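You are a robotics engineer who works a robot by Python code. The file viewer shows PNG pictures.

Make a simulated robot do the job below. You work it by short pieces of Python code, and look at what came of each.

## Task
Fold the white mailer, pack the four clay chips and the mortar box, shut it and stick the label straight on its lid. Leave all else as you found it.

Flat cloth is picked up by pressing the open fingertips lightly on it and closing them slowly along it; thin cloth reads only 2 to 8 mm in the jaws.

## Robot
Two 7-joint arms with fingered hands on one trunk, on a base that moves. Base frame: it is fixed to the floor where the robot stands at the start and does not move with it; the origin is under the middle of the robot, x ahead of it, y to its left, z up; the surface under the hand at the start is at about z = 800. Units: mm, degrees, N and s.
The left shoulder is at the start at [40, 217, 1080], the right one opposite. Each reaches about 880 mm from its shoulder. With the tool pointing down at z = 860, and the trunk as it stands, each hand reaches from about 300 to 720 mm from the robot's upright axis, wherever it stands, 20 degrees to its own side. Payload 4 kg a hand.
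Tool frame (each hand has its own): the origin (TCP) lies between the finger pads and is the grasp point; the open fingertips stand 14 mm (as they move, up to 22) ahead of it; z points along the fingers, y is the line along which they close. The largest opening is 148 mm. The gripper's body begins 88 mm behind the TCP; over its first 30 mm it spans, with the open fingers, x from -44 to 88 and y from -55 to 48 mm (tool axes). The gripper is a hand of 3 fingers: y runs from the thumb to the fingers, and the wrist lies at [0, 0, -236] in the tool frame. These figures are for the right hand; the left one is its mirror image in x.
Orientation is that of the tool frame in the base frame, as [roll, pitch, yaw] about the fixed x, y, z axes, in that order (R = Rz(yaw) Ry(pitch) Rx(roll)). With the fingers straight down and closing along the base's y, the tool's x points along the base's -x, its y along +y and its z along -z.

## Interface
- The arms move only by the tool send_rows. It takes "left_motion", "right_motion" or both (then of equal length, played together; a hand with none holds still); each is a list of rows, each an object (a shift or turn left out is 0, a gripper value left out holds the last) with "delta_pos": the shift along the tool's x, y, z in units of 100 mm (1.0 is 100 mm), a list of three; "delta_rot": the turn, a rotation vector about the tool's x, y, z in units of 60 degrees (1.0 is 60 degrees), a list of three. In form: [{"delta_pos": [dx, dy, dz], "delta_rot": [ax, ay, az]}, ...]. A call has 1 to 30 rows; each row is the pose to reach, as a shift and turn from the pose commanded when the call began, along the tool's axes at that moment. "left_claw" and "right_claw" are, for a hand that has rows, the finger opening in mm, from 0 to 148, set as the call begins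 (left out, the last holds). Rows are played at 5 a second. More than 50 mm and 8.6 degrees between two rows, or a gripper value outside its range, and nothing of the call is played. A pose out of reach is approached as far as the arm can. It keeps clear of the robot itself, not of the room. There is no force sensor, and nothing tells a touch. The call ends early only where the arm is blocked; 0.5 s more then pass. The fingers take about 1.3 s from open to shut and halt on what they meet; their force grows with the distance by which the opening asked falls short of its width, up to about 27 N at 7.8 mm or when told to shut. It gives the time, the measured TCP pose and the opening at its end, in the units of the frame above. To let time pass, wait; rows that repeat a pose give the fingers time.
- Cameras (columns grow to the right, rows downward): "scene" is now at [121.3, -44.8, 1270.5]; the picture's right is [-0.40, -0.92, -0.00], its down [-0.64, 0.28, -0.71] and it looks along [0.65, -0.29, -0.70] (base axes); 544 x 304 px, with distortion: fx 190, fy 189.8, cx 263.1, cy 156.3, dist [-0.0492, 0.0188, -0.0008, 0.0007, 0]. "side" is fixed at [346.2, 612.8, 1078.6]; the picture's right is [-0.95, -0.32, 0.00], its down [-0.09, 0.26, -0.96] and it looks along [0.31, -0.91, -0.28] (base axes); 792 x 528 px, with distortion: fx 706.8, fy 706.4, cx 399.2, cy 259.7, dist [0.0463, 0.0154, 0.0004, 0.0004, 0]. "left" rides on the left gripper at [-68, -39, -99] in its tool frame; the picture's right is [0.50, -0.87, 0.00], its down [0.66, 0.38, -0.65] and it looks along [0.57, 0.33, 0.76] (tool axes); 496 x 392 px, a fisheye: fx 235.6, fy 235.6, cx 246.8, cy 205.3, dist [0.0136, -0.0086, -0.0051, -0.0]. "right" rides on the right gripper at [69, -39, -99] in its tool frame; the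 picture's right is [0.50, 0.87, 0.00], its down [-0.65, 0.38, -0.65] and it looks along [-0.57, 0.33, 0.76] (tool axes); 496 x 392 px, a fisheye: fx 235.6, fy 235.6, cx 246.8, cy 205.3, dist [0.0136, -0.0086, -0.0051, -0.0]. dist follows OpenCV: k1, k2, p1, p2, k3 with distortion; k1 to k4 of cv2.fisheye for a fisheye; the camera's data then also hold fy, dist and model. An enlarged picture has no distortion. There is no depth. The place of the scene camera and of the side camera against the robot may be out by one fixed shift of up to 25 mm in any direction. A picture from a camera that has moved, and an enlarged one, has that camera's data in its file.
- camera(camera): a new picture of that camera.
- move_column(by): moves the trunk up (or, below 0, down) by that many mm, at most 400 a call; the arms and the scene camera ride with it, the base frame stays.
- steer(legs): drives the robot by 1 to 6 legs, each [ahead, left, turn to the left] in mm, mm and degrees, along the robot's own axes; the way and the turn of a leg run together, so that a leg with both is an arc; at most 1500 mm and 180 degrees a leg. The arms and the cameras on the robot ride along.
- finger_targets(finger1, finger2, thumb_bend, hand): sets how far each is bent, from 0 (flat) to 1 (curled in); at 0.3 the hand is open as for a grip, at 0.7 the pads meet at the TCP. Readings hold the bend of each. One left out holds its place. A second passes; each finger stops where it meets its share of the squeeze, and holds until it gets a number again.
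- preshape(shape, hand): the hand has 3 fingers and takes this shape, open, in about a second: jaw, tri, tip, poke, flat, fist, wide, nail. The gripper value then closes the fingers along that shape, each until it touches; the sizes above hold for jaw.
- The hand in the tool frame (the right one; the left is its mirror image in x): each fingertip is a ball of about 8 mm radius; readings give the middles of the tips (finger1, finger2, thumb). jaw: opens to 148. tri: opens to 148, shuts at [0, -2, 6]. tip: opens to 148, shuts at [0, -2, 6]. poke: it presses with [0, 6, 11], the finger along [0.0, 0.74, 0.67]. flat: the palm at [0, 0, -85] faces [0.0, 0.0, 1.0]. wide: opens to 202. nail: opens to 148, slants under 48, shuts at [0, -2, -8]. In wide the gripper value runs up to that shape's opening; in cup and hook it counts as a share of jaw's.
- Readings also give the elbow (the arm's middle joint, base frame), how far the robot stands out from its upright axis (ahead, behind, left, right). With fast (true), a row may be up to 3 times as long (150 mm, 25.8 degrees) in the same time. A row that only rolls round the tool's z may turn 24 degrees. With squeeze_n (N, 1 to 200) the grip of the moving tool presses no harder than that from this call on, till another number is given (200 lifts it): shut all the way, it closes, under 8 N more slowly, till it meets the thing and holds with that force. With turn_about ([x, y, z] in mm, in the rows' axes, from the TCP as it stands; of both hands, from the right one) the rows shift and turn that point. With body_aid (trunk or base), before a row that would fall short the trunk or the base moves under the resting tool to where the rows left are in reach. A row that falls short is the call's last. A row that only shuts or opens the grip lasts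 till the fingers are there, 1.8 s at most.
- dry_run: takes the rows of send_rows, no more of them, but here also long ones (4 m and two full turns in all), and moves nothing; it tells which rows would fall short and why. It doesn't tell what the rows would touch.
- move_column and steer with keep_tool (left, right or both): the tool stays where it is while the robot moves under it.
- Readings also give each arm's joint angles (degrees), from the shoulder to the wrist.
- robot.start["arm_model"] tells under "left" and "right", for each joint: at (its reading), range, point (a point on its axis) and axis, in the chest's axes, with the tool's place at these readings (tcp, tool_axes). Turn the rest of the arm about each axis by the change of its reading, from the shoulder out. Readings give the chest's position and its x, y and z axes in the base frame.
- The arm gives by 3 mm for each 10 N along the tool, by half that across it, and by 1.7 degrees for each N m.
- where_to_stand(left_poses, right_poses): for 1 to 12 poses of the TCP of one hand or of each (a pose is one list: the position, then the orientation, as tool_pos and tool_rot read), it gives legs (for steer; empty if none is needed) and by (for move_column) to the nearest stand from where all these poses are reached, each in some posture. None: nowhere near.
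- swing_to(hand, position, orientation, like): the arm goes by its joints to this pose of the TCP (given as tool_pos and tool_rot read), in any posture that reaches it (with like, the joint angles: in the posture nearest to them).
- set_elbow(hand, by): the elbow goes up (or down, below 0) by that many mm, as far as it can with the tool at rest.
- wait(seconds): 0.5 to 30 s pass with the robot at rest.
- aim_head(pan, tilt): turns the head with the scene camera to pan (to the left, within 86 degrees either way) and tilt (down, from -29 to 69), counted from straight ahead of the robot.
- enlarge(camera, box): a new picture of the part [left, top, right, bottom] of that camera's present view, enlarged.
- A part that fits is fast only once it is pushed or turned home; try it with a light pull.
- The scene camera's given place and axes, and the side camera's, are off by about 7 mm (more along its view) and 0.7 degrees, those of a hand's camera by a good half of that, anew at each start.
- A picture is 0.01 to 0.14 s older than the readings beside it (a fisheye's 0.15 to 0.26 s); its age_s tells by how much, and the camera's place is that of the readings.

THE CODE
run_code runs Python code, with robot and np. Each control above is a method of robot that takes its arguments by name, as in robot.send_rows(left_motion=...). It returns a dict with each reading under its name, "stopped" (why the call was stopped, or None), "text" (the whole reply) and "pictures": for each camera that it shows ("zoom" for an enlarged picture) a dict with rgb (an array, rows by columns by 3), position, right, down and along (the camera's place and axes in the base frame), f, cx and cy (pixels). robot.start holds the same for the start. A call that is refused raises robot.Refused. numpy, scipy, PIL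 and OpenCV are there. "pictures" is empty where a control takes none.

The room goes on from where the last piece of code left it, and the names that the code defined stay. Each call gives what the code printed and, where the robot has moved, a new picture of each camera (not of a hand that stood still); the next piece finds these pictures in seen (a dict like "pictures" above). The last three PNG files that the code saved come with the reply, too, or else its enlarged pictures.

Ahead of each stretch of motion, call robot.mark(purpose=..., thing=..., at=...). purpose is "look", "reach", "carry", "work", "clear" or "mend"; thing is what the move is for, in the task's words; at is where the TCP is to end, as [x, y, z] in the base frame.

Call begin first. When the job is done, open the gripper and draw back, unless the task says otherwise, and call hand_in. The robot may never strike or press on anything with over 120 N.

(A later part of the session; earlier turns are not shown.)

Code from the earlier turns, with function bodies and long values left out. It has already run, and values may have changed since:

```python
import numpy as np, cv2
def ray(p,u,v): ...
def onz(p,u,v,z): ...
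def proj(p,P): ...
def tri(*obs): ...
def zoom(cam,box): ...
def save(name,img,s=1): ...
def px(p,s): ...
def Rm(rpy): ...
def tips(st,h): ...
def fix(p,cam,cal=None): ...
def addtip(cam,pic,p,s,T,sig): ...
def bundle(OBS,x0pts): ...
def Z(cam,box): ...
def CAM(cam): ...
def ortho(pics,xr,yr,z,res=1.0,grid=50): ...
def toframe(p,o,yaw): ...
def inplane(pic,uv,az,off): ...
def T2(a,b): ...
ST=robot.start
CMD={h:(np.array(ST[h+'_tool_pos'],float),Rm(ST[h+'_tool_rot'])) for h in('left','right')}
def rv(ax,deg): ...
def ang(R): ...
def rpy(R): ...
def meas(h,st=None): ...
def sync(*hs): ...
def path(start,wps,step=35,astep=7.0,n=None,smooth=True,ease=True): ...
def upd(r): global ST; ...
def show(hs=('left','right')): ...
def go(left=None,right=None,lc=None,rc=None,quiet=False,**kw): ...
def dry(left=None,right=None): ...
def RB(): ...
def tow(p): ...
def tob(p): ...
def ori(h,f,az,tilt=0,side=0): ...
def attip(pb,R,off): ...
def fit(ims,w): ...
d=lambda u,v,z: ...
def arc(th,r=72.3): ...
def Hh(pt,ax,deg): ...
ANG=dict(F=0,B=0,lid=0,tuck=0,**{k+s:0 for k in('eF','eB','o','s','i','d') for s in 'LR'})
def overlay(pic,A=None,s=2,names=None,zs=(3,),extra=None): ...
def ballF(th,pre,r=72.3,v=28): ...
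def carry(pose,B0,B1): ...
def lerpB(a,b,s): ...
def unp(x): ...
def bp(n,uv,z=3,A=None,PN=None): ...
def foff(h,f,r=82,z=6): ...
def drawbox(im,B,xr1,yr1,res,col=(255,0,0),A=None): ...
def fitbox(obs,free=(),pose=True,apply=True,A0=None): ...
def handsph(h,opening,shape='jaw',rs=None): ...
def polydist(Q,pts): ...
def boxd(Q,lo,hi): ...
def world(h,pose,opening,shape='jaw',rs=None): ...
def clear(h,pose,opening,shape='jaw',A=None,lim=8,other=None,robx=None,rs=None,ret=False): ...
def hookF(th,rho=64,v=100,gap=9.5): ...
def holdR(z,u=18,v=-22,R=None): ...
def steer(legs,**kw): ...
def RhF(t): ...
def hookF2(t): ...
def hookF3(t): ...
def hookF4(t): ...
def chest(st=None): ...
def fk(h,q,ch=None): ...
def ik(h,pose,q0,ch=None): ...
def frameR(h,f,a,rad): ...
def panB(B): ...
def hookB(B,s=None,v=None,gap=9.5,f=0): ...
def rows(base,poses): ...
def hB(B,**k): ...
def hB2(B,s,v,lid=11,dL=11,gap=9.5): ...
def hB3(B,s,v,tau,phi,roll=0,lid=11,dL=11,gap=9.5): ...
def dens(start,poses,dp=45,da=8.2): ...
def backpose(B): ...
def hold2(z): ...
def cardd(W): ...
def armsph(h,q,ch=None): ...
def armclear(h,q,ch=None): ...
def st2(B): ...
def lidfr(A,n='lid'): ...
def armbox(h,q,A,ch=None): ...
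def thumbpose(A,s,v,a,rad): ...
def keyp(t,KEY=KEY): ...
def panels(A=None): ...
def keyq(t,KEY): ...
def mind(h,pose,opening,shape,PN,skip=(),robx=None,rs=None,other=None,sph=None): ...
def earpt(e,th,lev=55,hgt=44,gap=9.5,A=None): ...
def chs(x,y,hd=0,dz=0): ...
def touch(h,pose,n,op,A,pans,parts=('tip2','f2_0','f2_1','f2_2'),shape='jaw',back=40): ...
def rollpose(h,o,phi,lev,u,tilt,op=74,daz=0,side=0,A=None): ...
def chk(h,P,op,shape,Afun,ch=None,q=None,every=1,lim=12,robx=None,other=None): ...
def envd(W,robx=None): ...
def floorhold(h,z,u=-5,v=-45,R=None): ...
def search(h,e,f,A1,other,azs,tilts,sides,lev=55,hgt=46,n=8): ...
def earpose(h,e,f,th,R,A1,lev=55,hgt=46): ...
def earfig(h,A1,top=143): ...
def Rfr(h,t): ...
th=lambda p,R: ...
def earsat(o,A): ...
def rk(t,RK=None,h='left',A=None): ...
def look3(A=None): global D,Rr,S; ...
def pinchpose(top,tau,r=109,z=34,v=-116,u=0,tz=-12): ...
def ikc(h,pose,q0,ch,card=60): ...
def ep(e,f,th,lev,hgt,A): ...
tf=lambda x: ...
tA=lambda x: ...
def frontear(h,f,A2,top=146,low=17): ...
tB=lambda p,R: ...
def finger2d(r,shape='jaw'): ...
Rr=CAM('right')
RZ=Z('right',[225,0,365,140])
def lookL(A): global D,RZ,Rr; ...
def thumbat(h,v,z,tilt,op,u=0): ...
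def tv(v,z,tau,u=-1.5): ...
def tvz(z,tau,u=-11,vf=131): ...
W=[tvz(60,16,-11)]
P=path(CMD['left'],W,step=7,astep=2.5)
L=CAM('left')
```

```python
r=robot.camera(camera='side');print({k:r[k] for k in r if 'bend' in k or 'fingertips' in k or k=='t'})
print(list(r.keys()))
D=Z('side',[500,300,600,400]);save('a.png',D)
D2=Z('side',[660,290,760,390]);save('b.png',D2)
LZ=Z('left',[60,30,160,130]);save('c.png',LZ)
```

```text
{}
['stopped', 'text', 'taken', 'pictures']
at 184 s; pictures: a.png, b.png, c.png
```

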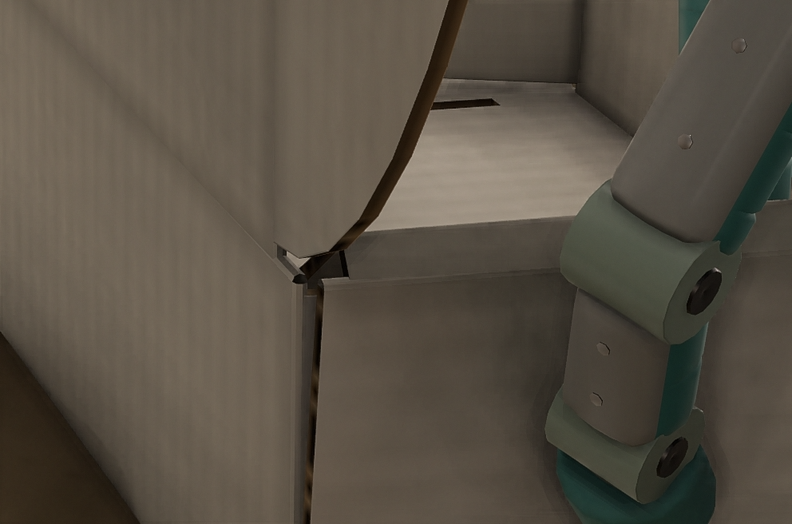

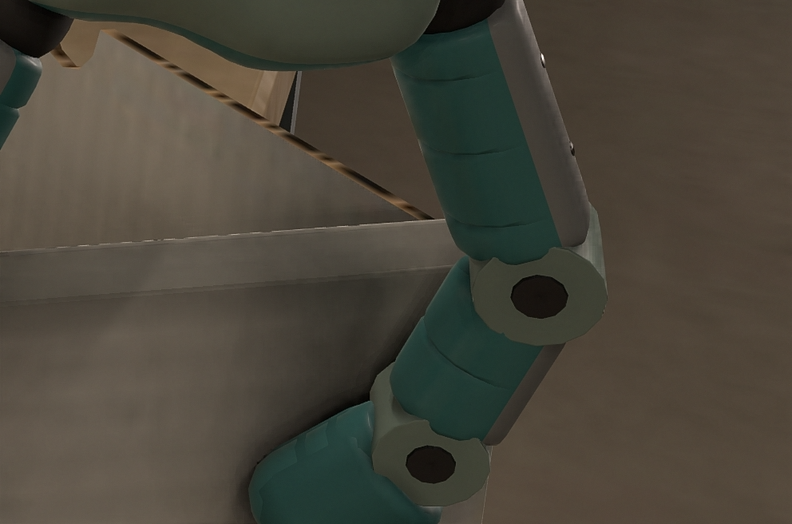

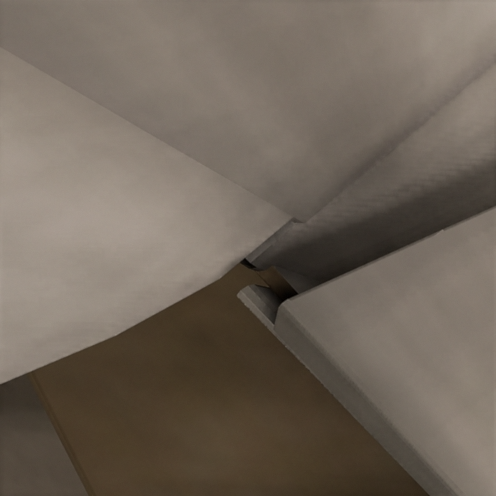

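```python
def fpose(zf,tau,vf=131,u=-11,r=45):
    R=ori('left',2,-90,-tau);return attip([u,vf,zf],R,[0,r/2,6])
print(tob(CMD['left'][0]+CMD['left'][1]@np.array([0,22.5,6])))
W=[fpose(31,10)]
P=path(CMD['left'],W,step=5,astep=2)
print(len(P),clear('left',W[-1],74,lim=10))
robot.mark(purpose='work',thing='white mailer: left inner wall',at=list(W[-1][0]))
go(left=P);show(['right']);print(ST['left_bend'],ST['left_fingertips'])
lookL({**ANG,'sL':30,'iL':125})
```

```text
[-11.  131.   41.4]
4 lid:cam=6.1 eFL:tip1=-1.5 eFL:f1_2=0.4 eBL:tip0=-2.2 eBL:f0_2=-0.4 oL:tip1=-5 oL:tip0=-5 sL:f0_1=7.7 sL:f1_1=7.7 iL:f2_1=-7.1 iL:f2_0=9.3
t 185.8
left pos [341.1  42.9 841.7] err [-1.   2.1  1.7] aerr 0.3 open 53.0 q [91.2, 15.1, -91.9, 108.8, -120.9, 94.0, -9.6] 
   tips(box) [[27.5, 133.8, 33.4], [-50.7, 133.0, 33.9], [-10.4, 77.3, 40.3]]
right pos [ 454.7 -135.9  876.9] err [-0.4  0.1  1.8] aerr 0.1 open 124.9 q [56.0, 48.6, -44.1, 73.6, -94.4, 118.4, 118.6] 
   tips(box) [[-0.8, -66.7, 126.2], [88.5, -127.9, 33.8], [-87.0, -128.4, 35.4]]
[0.5, 0.5, 0.59] [[-38.5, 22.7, 5.1], [39.7, 22.2, 5.0], [-0.3, -34.0, 8.2]]
at 186 s; pictures: scene, left, side, c.png, b.png, a.png
```

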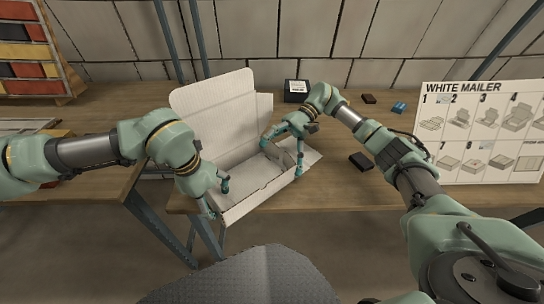

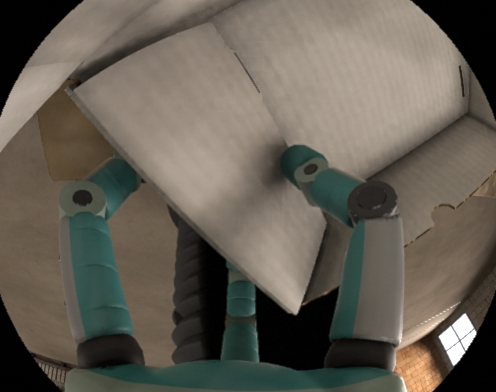

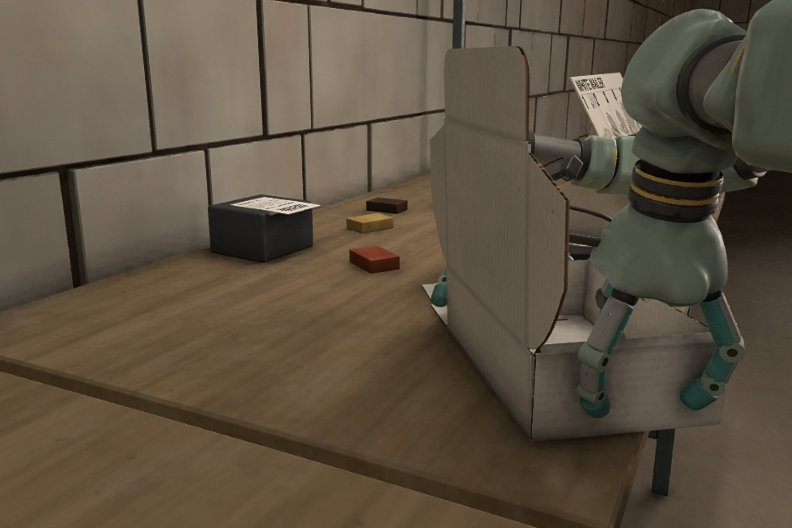

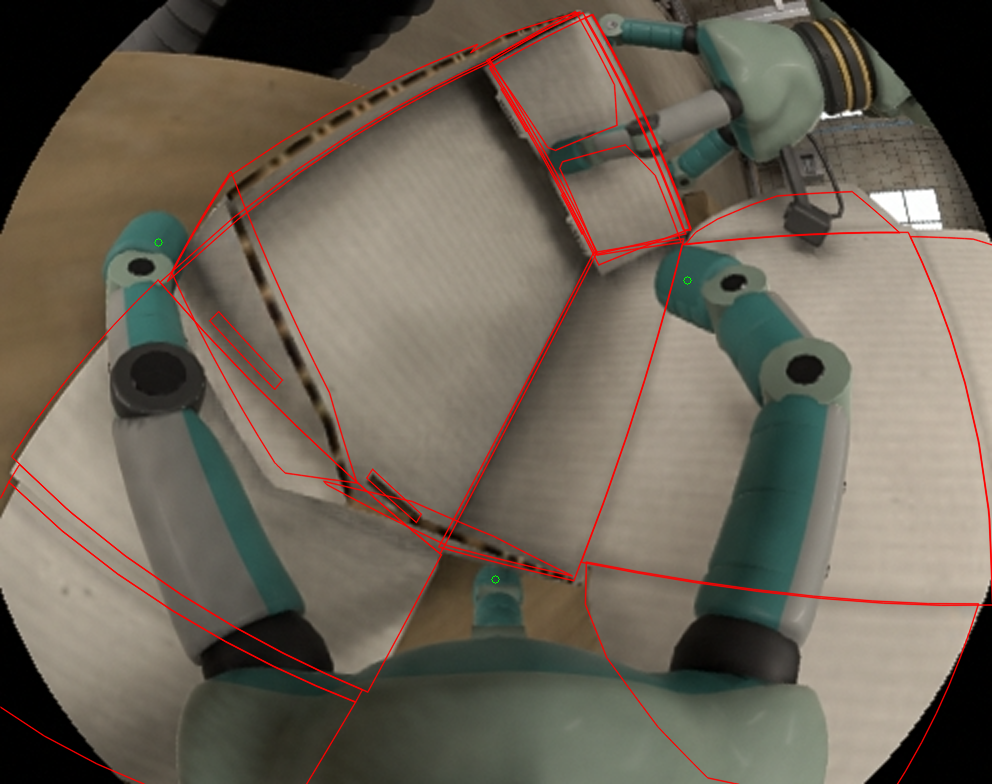

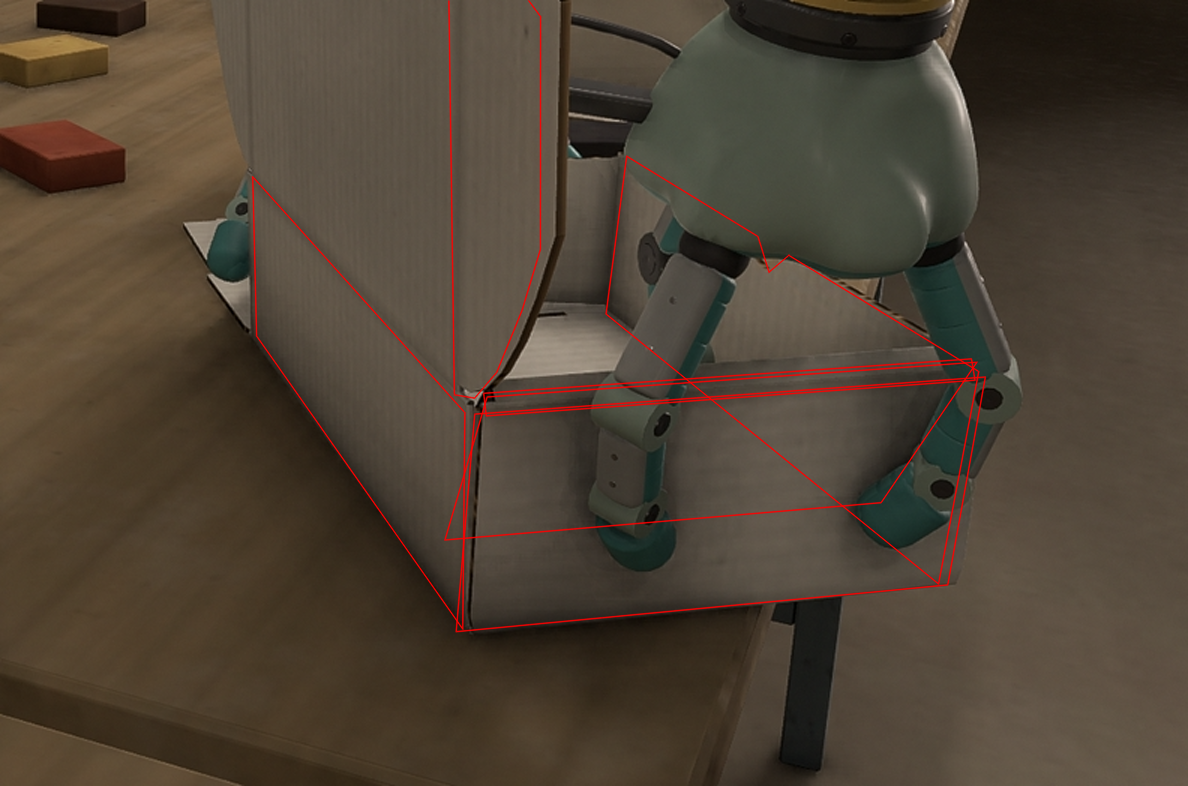

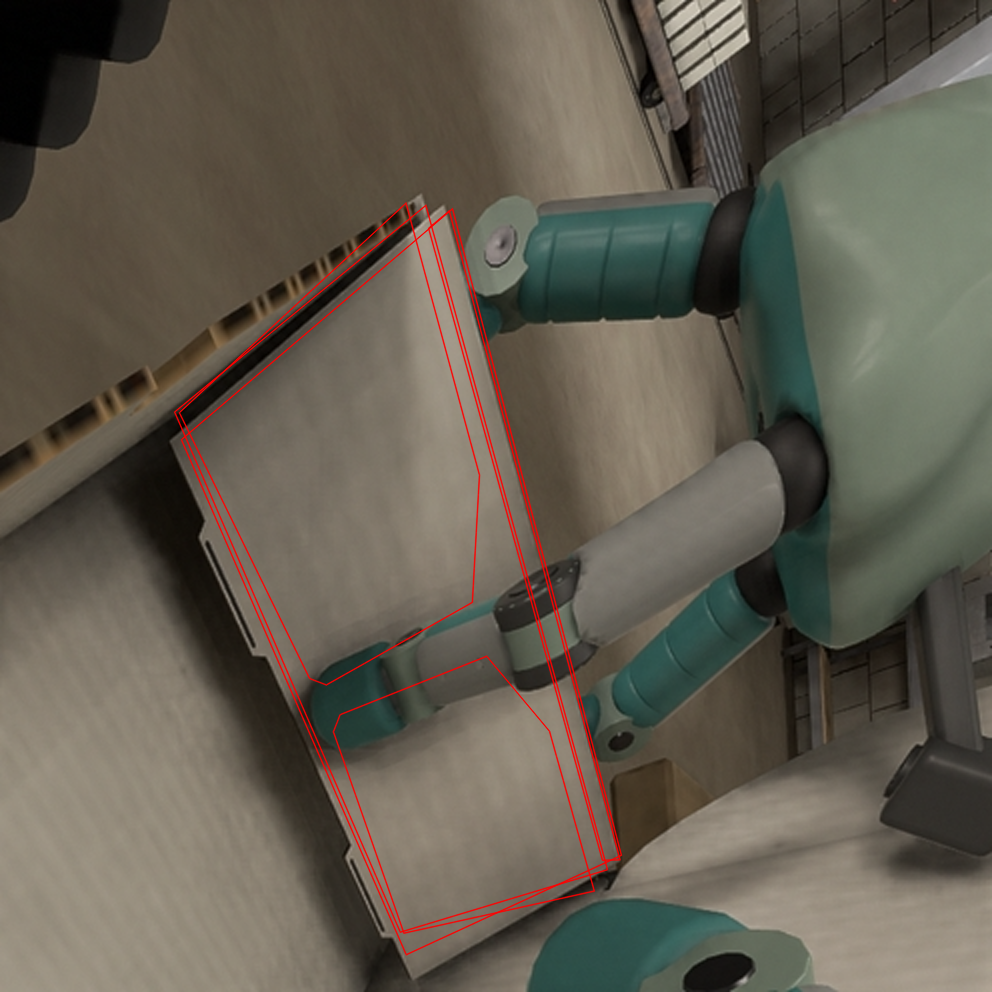

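```python
robot.mark(purpose='work',thing='white mailer: left inner wall',at=list(CMD['left'][0]))
r=upd(robot.finger_targets(thumb_bend=0.8,hand='left'))
print(r['text'][:400])
print(ST['left_bend'],ST['left_fingertips']);show()
lookL({**ANG,'sL':60,'iL':120})
```

```text
t: 187.2
left_tool_pos: [340.9, 43.1, 841.2]
left_tool_rot: [-170.1, -0.2, -150.3]
left_opening: 45.0
left_shape: fingers
left_bend: [0.51, 0.5, 0.65]
left_fingertips: [[-38.1, 20.7, 5.6], [39.2, 20.7, 6.6], [0.1, -24.4, 10.0]]
left_joint angles: [91.2, 15.1, -92.0, 108.7, -120.9, 94.0, -9.6]
left_elbow: [235.8, 347.5, 1085.1]
right_tool_pos: [454.9, -136.4, 877.5]
right_tool_rot: [136.7, -49.7, 1
[0.51, 0.5, 0.65] [[-38.1, 20.7, 5.6], [39.2, 20.7, 6.6], [0.1, -24.4, 10.0]]
left pos [340.9  43.1 841.2] err [-1.2  2.3  1.2] aerr 0.3 open 45.0 q [91.2, 15.1, -92.0, 108.7, -120.9, 94.0, -9.6] 
   tips(box) [[27.0, 132.1, 32.8], [-50.3, 131.6, 32.1], [-11.0, 86.7, 36.3]]
right pos [ 454.9 -136.4  877.5] err [-0.2 -0.4  2.4] aerr 0.5 open 126.3 q [55.6, 48.7, -43.5, 74.1, -94.2, 117.7, 119.5] 
   tips(box) [[-0.8, -67.2, 126.8], [88.4, -129.1, 34.8], [-88.7, -128.8, 36.1]]
at 187 s; pictures: scene, left, side, c.png, b.png, a.png
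```

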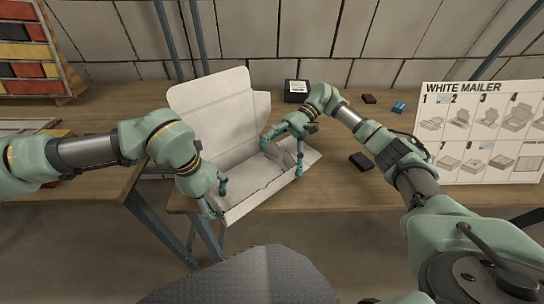

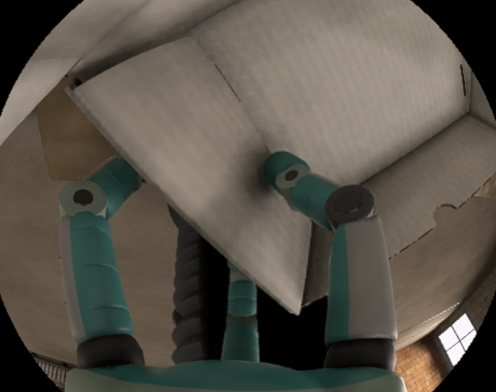

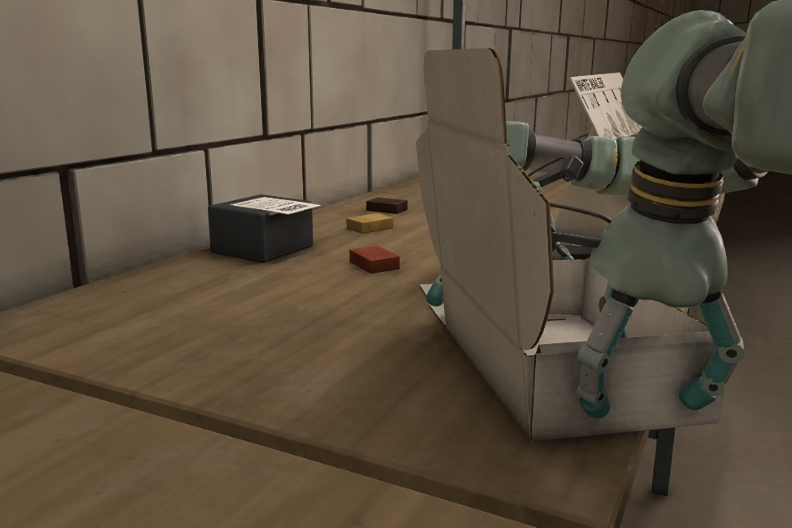

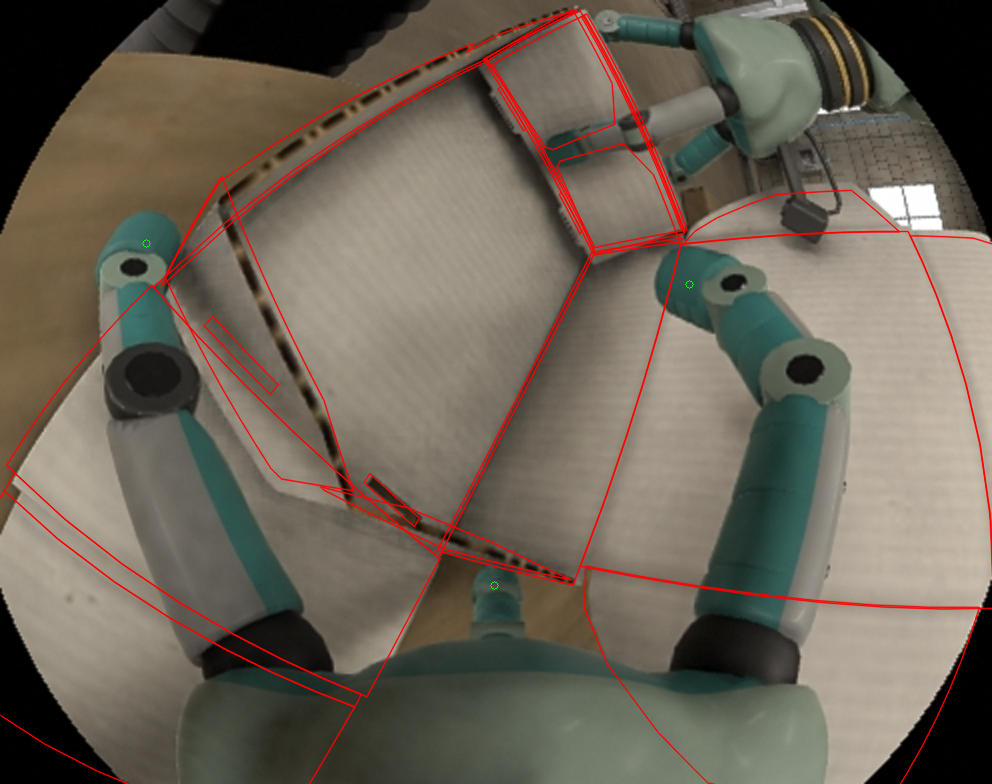

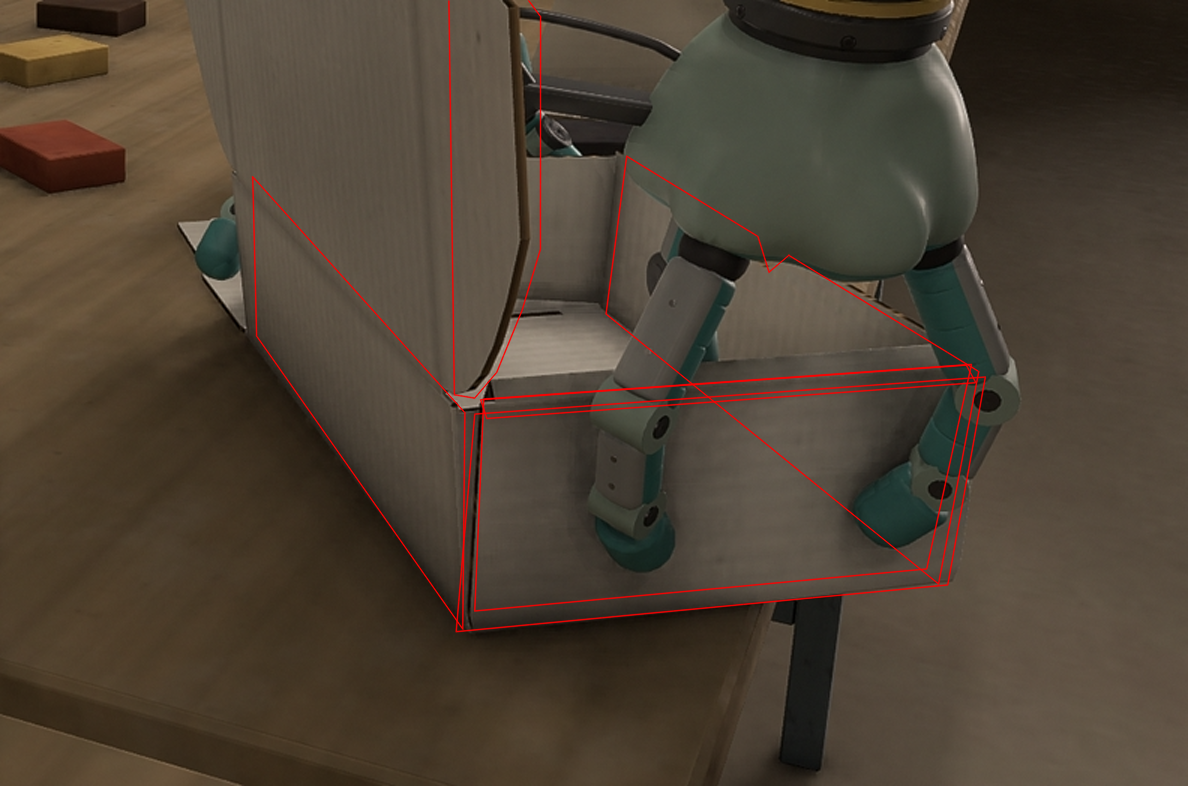

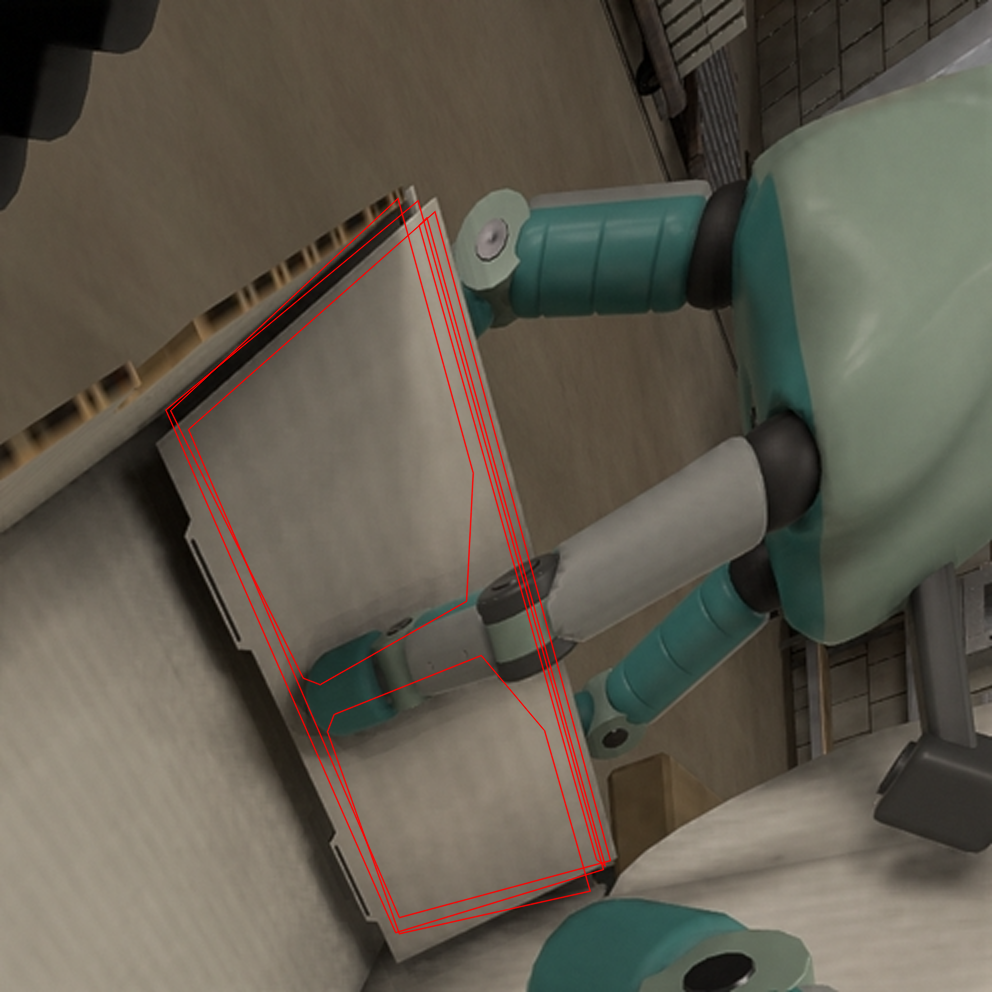

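```python
print(ST['right_bend'],ST['right_fingertips'])
a=Z('right',[190,230,310,350]);save('a.png',a)
b=Z('side',[500,300,600,400]);save('b.png',b)
c=Z('side',[405,250,495,340]);save('c.png',c)
obs=[(D,1.5,(469,632),'base',(81,124.6),0),(D,1.5,(481,406),'oL',(82,197),3),(D,1.5,(454,402),'B',(152,122),3),(D,1.5,(179,222),'iR',(75.5,-274.3),3),
(D,1.5,(952,582),'base',(-81,124.6),0),
(Rr,2,(220,203),'F',(-153.3,-122),3),(Rr,2,(575,582),'B',(152,-122),3),(Rr,2,(391,498),'base',(43,-118),3),
(RZ,2,(402,187),'F',(-153.3,122),3),(RZ,2,(413,187),'oL',(-82,197),3),(RZ,2,(158,442),'iL',(-75.5,274.3),0),(RZ,2,(398,962),'iL',(75.5,274.3),0),(RZ,2,(437,198),'iL',(-78.5,203.5),0)]
A=fitbox(obs,['F','B','oL','iL','sL'],A0={'sL':30,'iL':120})
eu,ev,ez=RB().T;show()
```

```text
[0.43, 0.1, 0.11] [[50.8, 28.4, 6.0], [-89.4, 50.4, -5.0], [0.4, -102.3, -6.0]]
fit [406.1 -50.7] yaw 30.27 {'F': np.float64(87.4), 'B': np.float64(83.7), 'oL': np.float64(87.5), 'iL': np.float64(105.2), 'sL': np.float64(47.6)} res mm [1.8 2.  3.6 0.7 2.3 2.3 3.3 2.8 0.7 1.1 1.5 0.2 1.4]
left pos [340.9  43.1 841.2] err [-1.2  2.3  1.2] aerr 0.3 open 45.0 q [91.2, 15.1, -92.0, 108.7, -120.9, 94.0, -9.6] 
   tips(box) [[29.3, 132.9, 32.8], [-48.0, 133.5, 32.1], [-9.3, 88.1, 36.3]]
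right pos [ 454.9 -136.4  877.5] err [-0.2 -0.4  2.4] aerr 0.5 open 126.3 q [55.6, 48.7, -43.5, 74.1, -94.2, 117.7, 119.5] 
   tips(box) [[-1.4, -65.9, 126.8], [86.9, -129.1, 34.8], [-90.2, -126.2, 36.1]]
at 187 s; pictures: a.png, b.png, c.png
```

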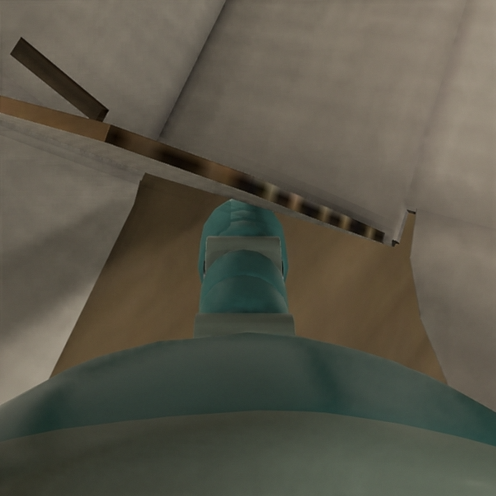

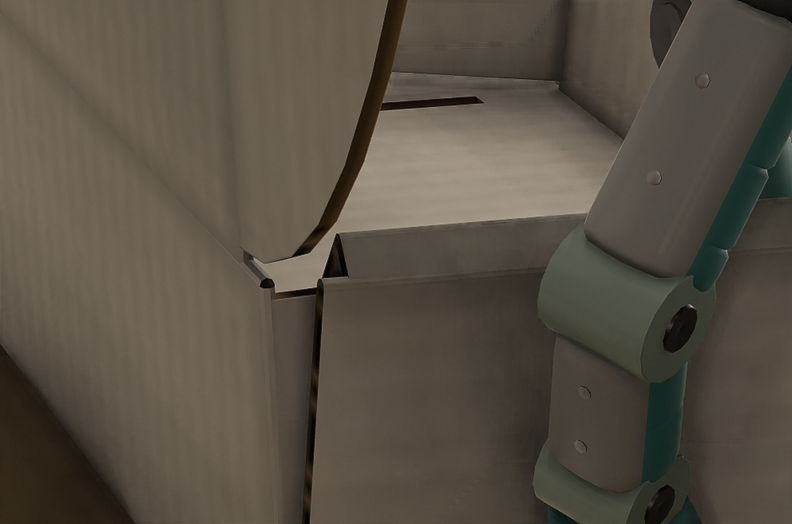

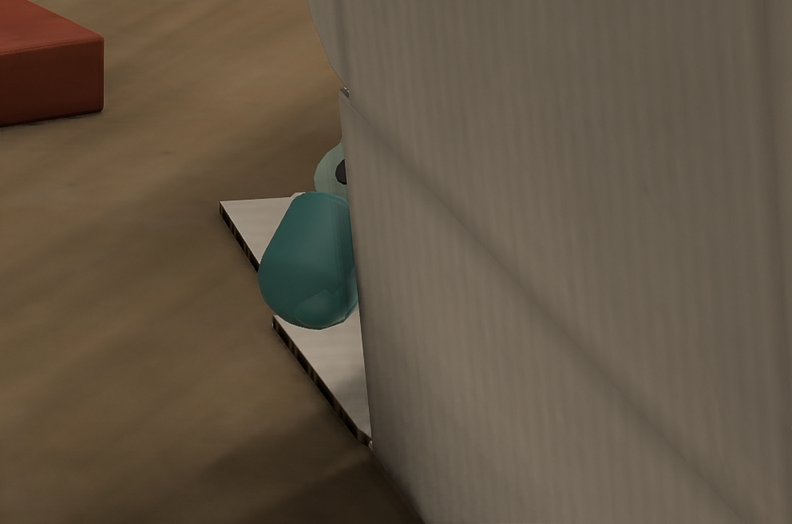

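```python
robot.mark(purpose='work',thing='white mailer: front and back walls',at=list(CMD['right'][0]))
r=upd(robot.finger_targets(finger2=0.145,thumb_bend=0.13,hand='right'))
print(ST['right_bend'],ST['right_fingertips'])
b=Z('side',[500,300,600,400]);save('b.png',b)
show()
Rr=CAM('right');save('c.png',overlay(Rr,ANG,s=2,extra=tips(ST,'right')),1)
```

```text
[0.43, 0.13, 0.11] [[50.8, 28.4, 6.0], [-88.8, 49.8, -5.2], [0.1, -101.1, -4.7]]
left pos [341.1  42.3 842.4] err [-1.   1.5  2.4] aerr 0.2 open 44.3 q [91.2, 15.1, -92.0, 108.8, -120.9, 94.0, -9.7] 
   tips(box) [[29.1, 132.0, 34.1], [-48.3, 131.7, 34.2], [-9.7, 87.4, 37.5]]
right pos [ 455.2 -137.5  876.3] err [ 0.1 -1.5  1.2] aerr 0.3 open 124.6 q [55.9, 48.7, -43.9, 73.8, -94.4, 118.2, 119.0] 
   tips(box) [[-1.7, -66.8, 125.5], [85.9, -130.0, 33.8], [-89.2, -126.7, 34.9]]
at 189 s; pictures: scene, side, b.png, c.png
```

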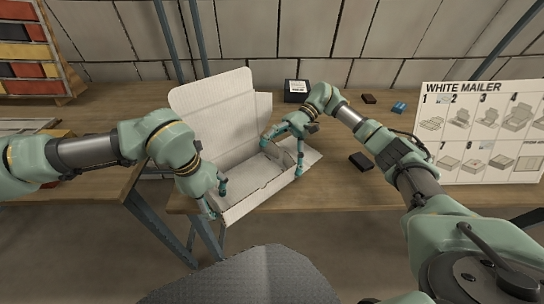

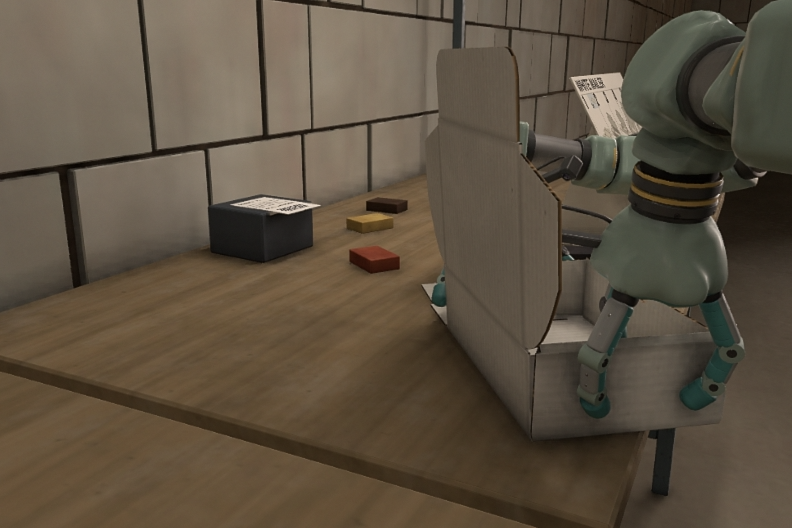

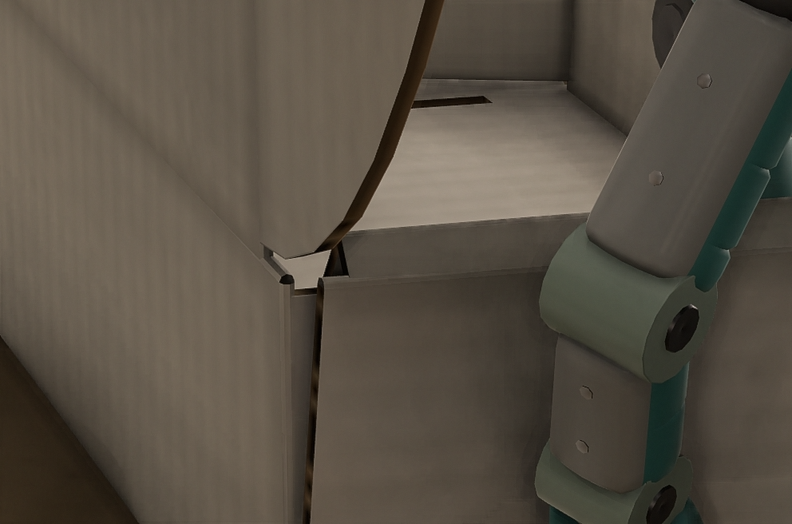

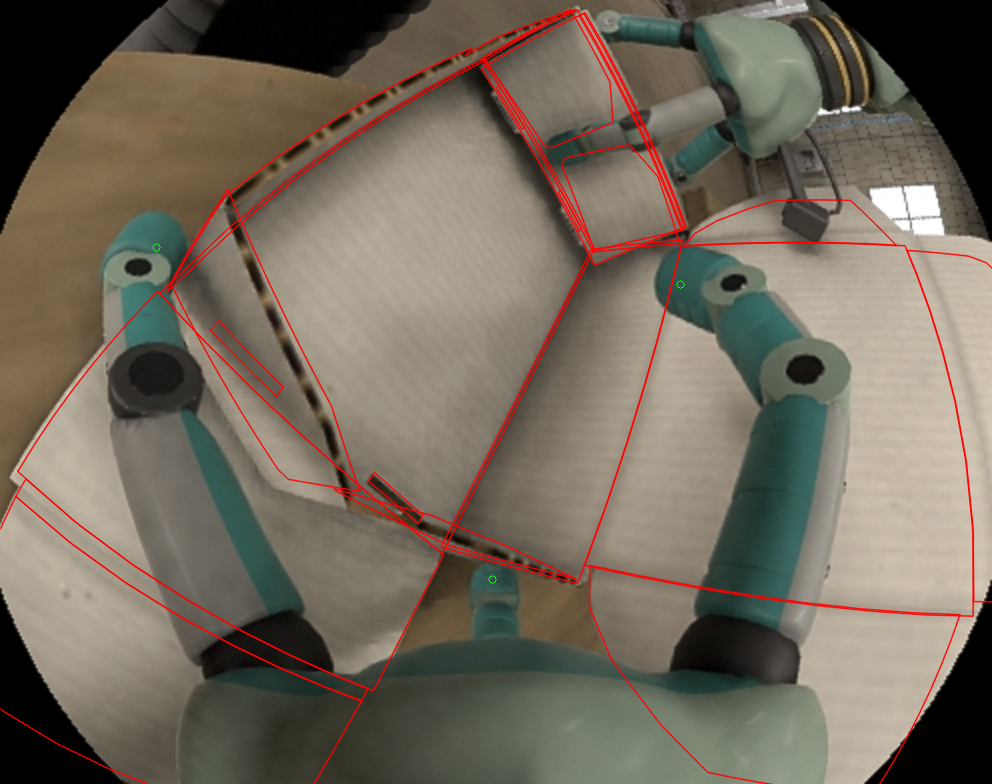

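```python
ANG['B']=86.5
robot.mark(purpose='work',thing='white mailer: left inner wall',at=list(CMD['left'][0]))
r=upd(robot.finger_targets(thumb_bend=0.85,hand='left'))
print(ST['left_bend'],ST['left_fingertips'],ST['right_bend']);show()
lookL({**ANG,'sL':60,'iL':110})
b=Z('side',[500,300,600,400]);save('b.png',b)
```

```text
[0.51, 0.5, 0.69] [[-38.6, 21.1, 4.2], [38.7, 21.1, 6.2], [0.1, -6.6, 4.6]] [0.43, 0.14, 0.13]
left pos [341.   42.8 842.2] err [-1.1  2.   2.2] aerr 0.3 open 33.1 q [91.2, 15.0, -92.0, 108.7, -120.9, 94.1, -9.6] 
   tips(box) [[29.8, 133.2, 35.2], [-47.5, 133.9, 33.4], [-9.2, 106.3, 39.6]]
right pos [ 455.2 -136.3  877.5] err [ 0.1 -0.3  2.4] aerr 0.3 open 123.6 q [55.9, 48.6, -44.0, 73.7, -94.4, 118.3, 119.0] 
   tips(box) [[-1.0, -65.9, 126.8], [86.4, -127.4, 35.0], [-87.6, -125.8, 36.1]]
at 190 s; pictures: scene, left, side, c.png, a.png, b.png
```

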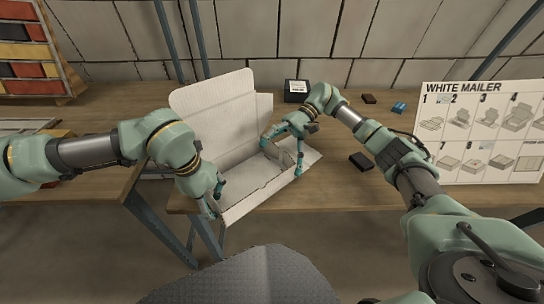

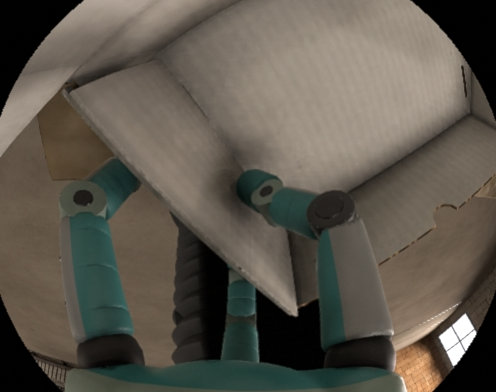

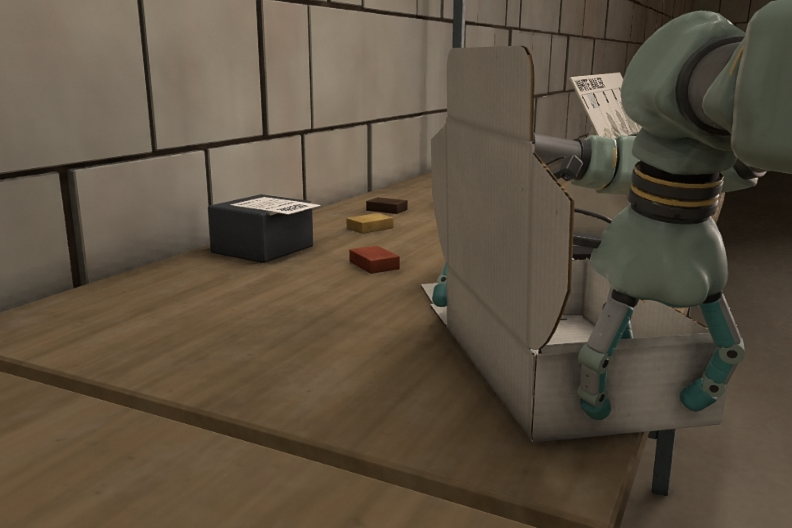

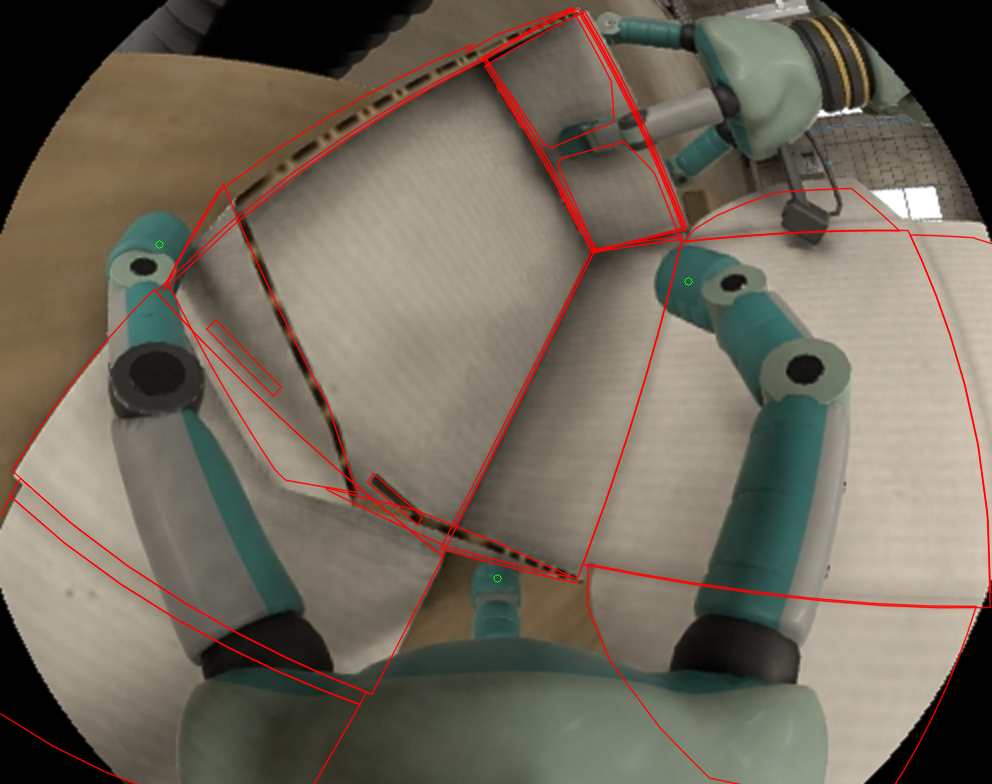

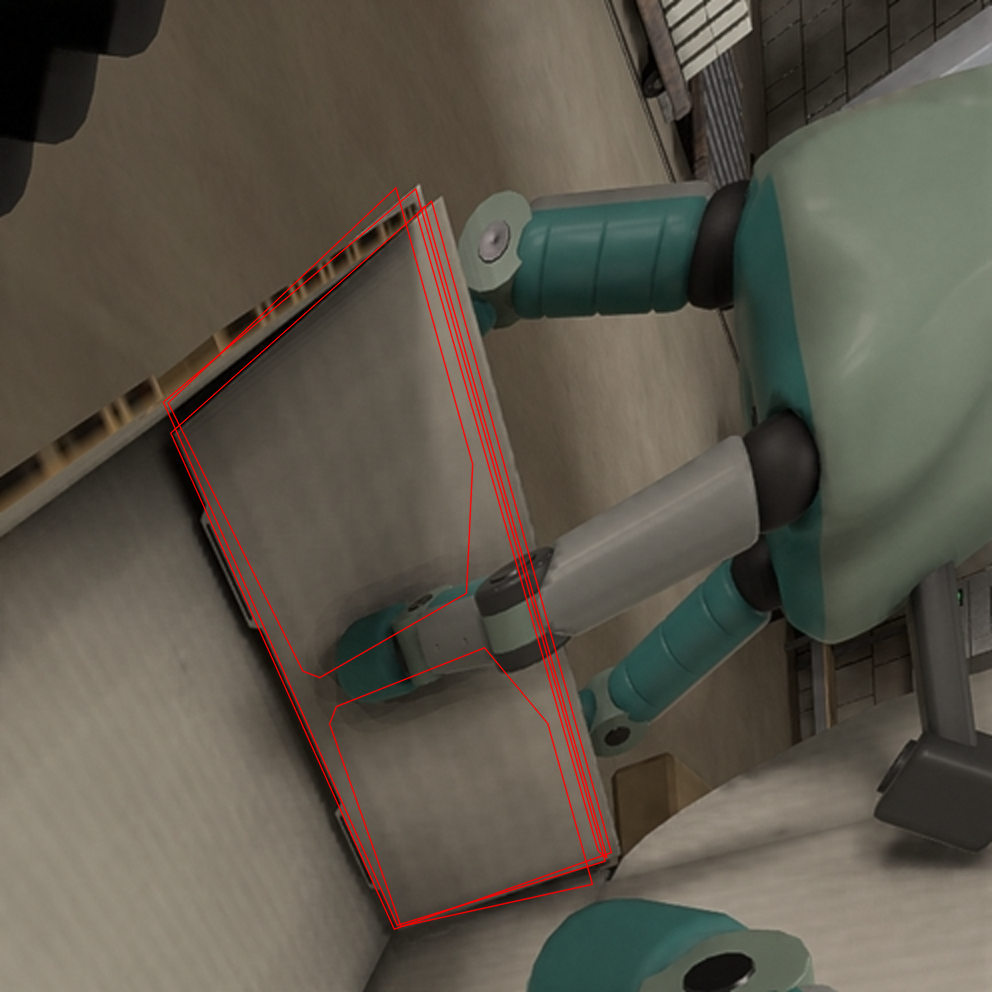

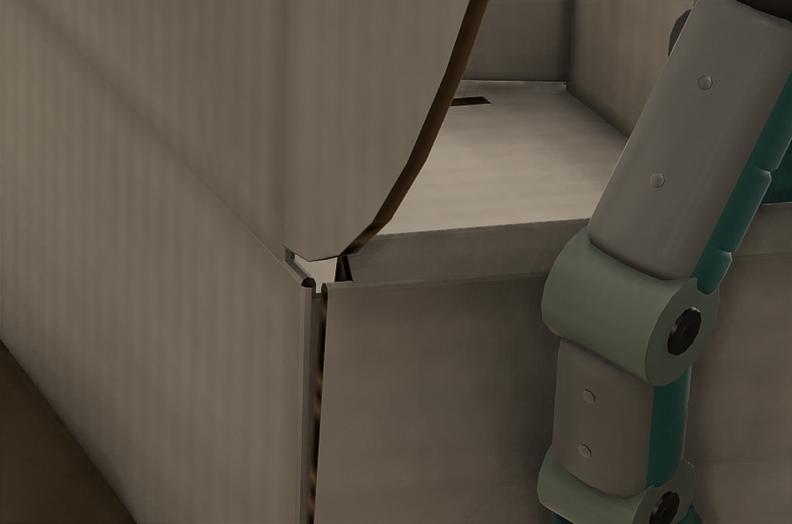

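```python
a=Z('right',[236,35,296,95]);save('a.png',a,1.5)
b=Z('right',[255,85,315,145]);save('b.png',b,1.5)
c=Z('left',[140,50,260,170]);save('c.png',c,1.5)
```

```text
at 190 s; pictures: a.png, b.png, c.png
```

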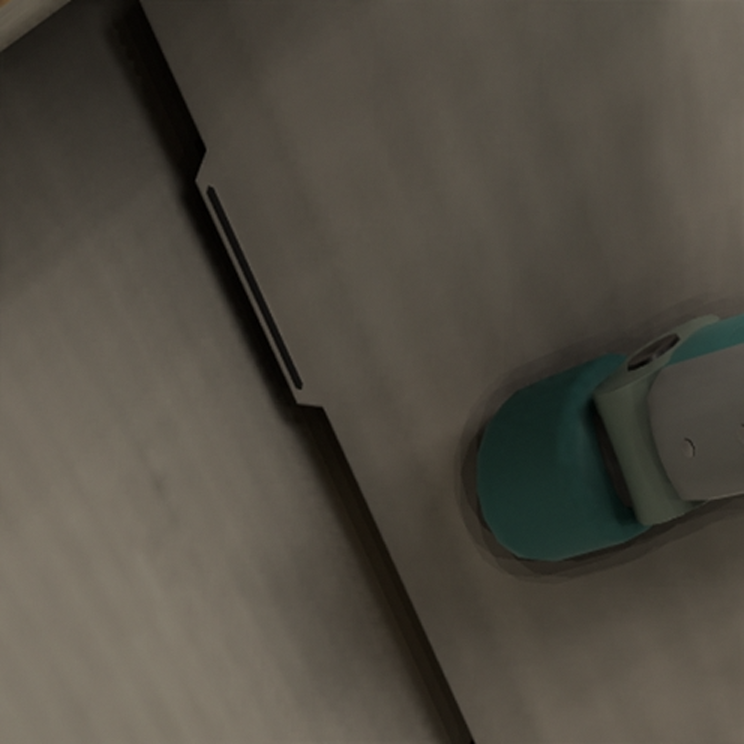

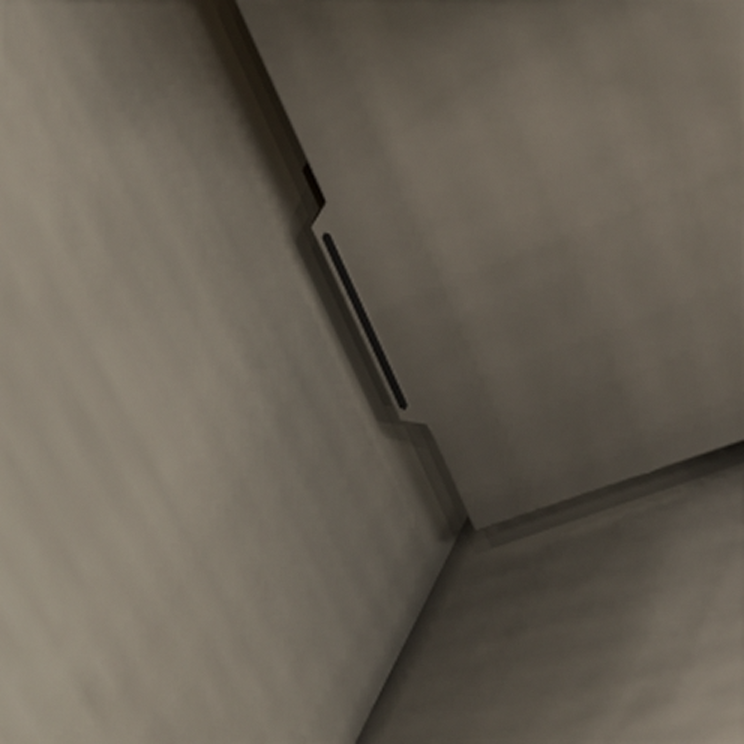

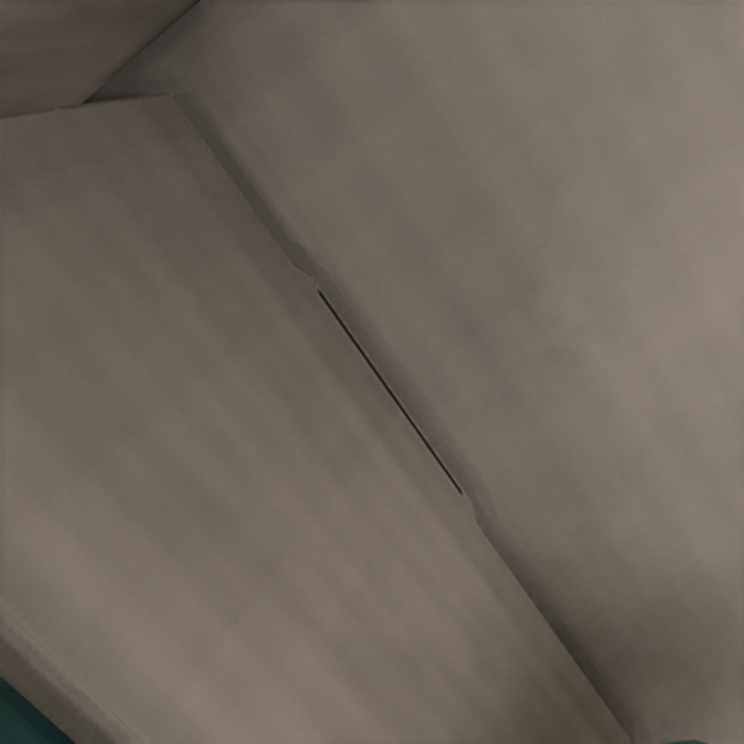

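```python
p,R=CMD['left']
W=[(p-18*ez,R)]
P=path(CMD['left'],W,step=4)
print(len(P),clear('left',W[-1],74,lim=10,rs=[44,44,7],A={**ANG,'sL':50,'iL':128}))
robot.mark(purpose='work',thing='white mailer: left inner wall',at=list(W[-1][0]))
go(left=P);show(['right']);print(ST['left_bend'],ST['left_fingertips'],ST['right_bend'])
a=Z('right',[236,35,296,95]);save('a.png',a,1.5)
c=Z('right',[255,85,315,145]);save('c.png',c,1.5)
b=Z('side',[500,300,600,400]);save('b.png',b)
```

```text
6 table:tip0=5.1 base:tip0=3.6 base:tip1=4.2 lid:cam=4.5 eFL:tip1=-0.1 eFL:f1_2=1.9 eBL:tip0=-1.8 eBL:f0_2=0.1 oL:tip0=-3.8 oL:tip1=-2.7 sL:f0_0=8.9 iL:tip0=3.5 iL:tip1=4.6
t 191.3
left pos [341.8  42.1 826.8] err [-0.3  1.3  4.8] aerr 0.3 open 32.5 q [89.8, 15.0, -93.0, 108.6, -122.3, 93.0, -9.2] 
   tips(box) [[29.7, 133.4, 19.0], [-47.1, 132.8, 17.8], [-8.9, 105.3, 24.2]]
right pos [ 454.9 -136.4  877.5] err [-0.2 -0.4  2.4] aerr 0.3 open 123.6 q [55.9, 48.6, -44.0, 73.6, -94.4, 118.3, 118.9] 
   tips(box) [[-1.3, -65.8, 126.7], [86.1, -127.6, 35.2], [-87.9, -125.4, 35.9]]
[0.51, 0.5, 0.69] [[-38.1, 22.4, 4.9], [38.7, 21.1, 6.2], [0.1, -6.6, 4.6]] [0.43, 0.14, 0.13]
at 191 s; pictures: scene, left, side, a.png, c.png, b.png
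```

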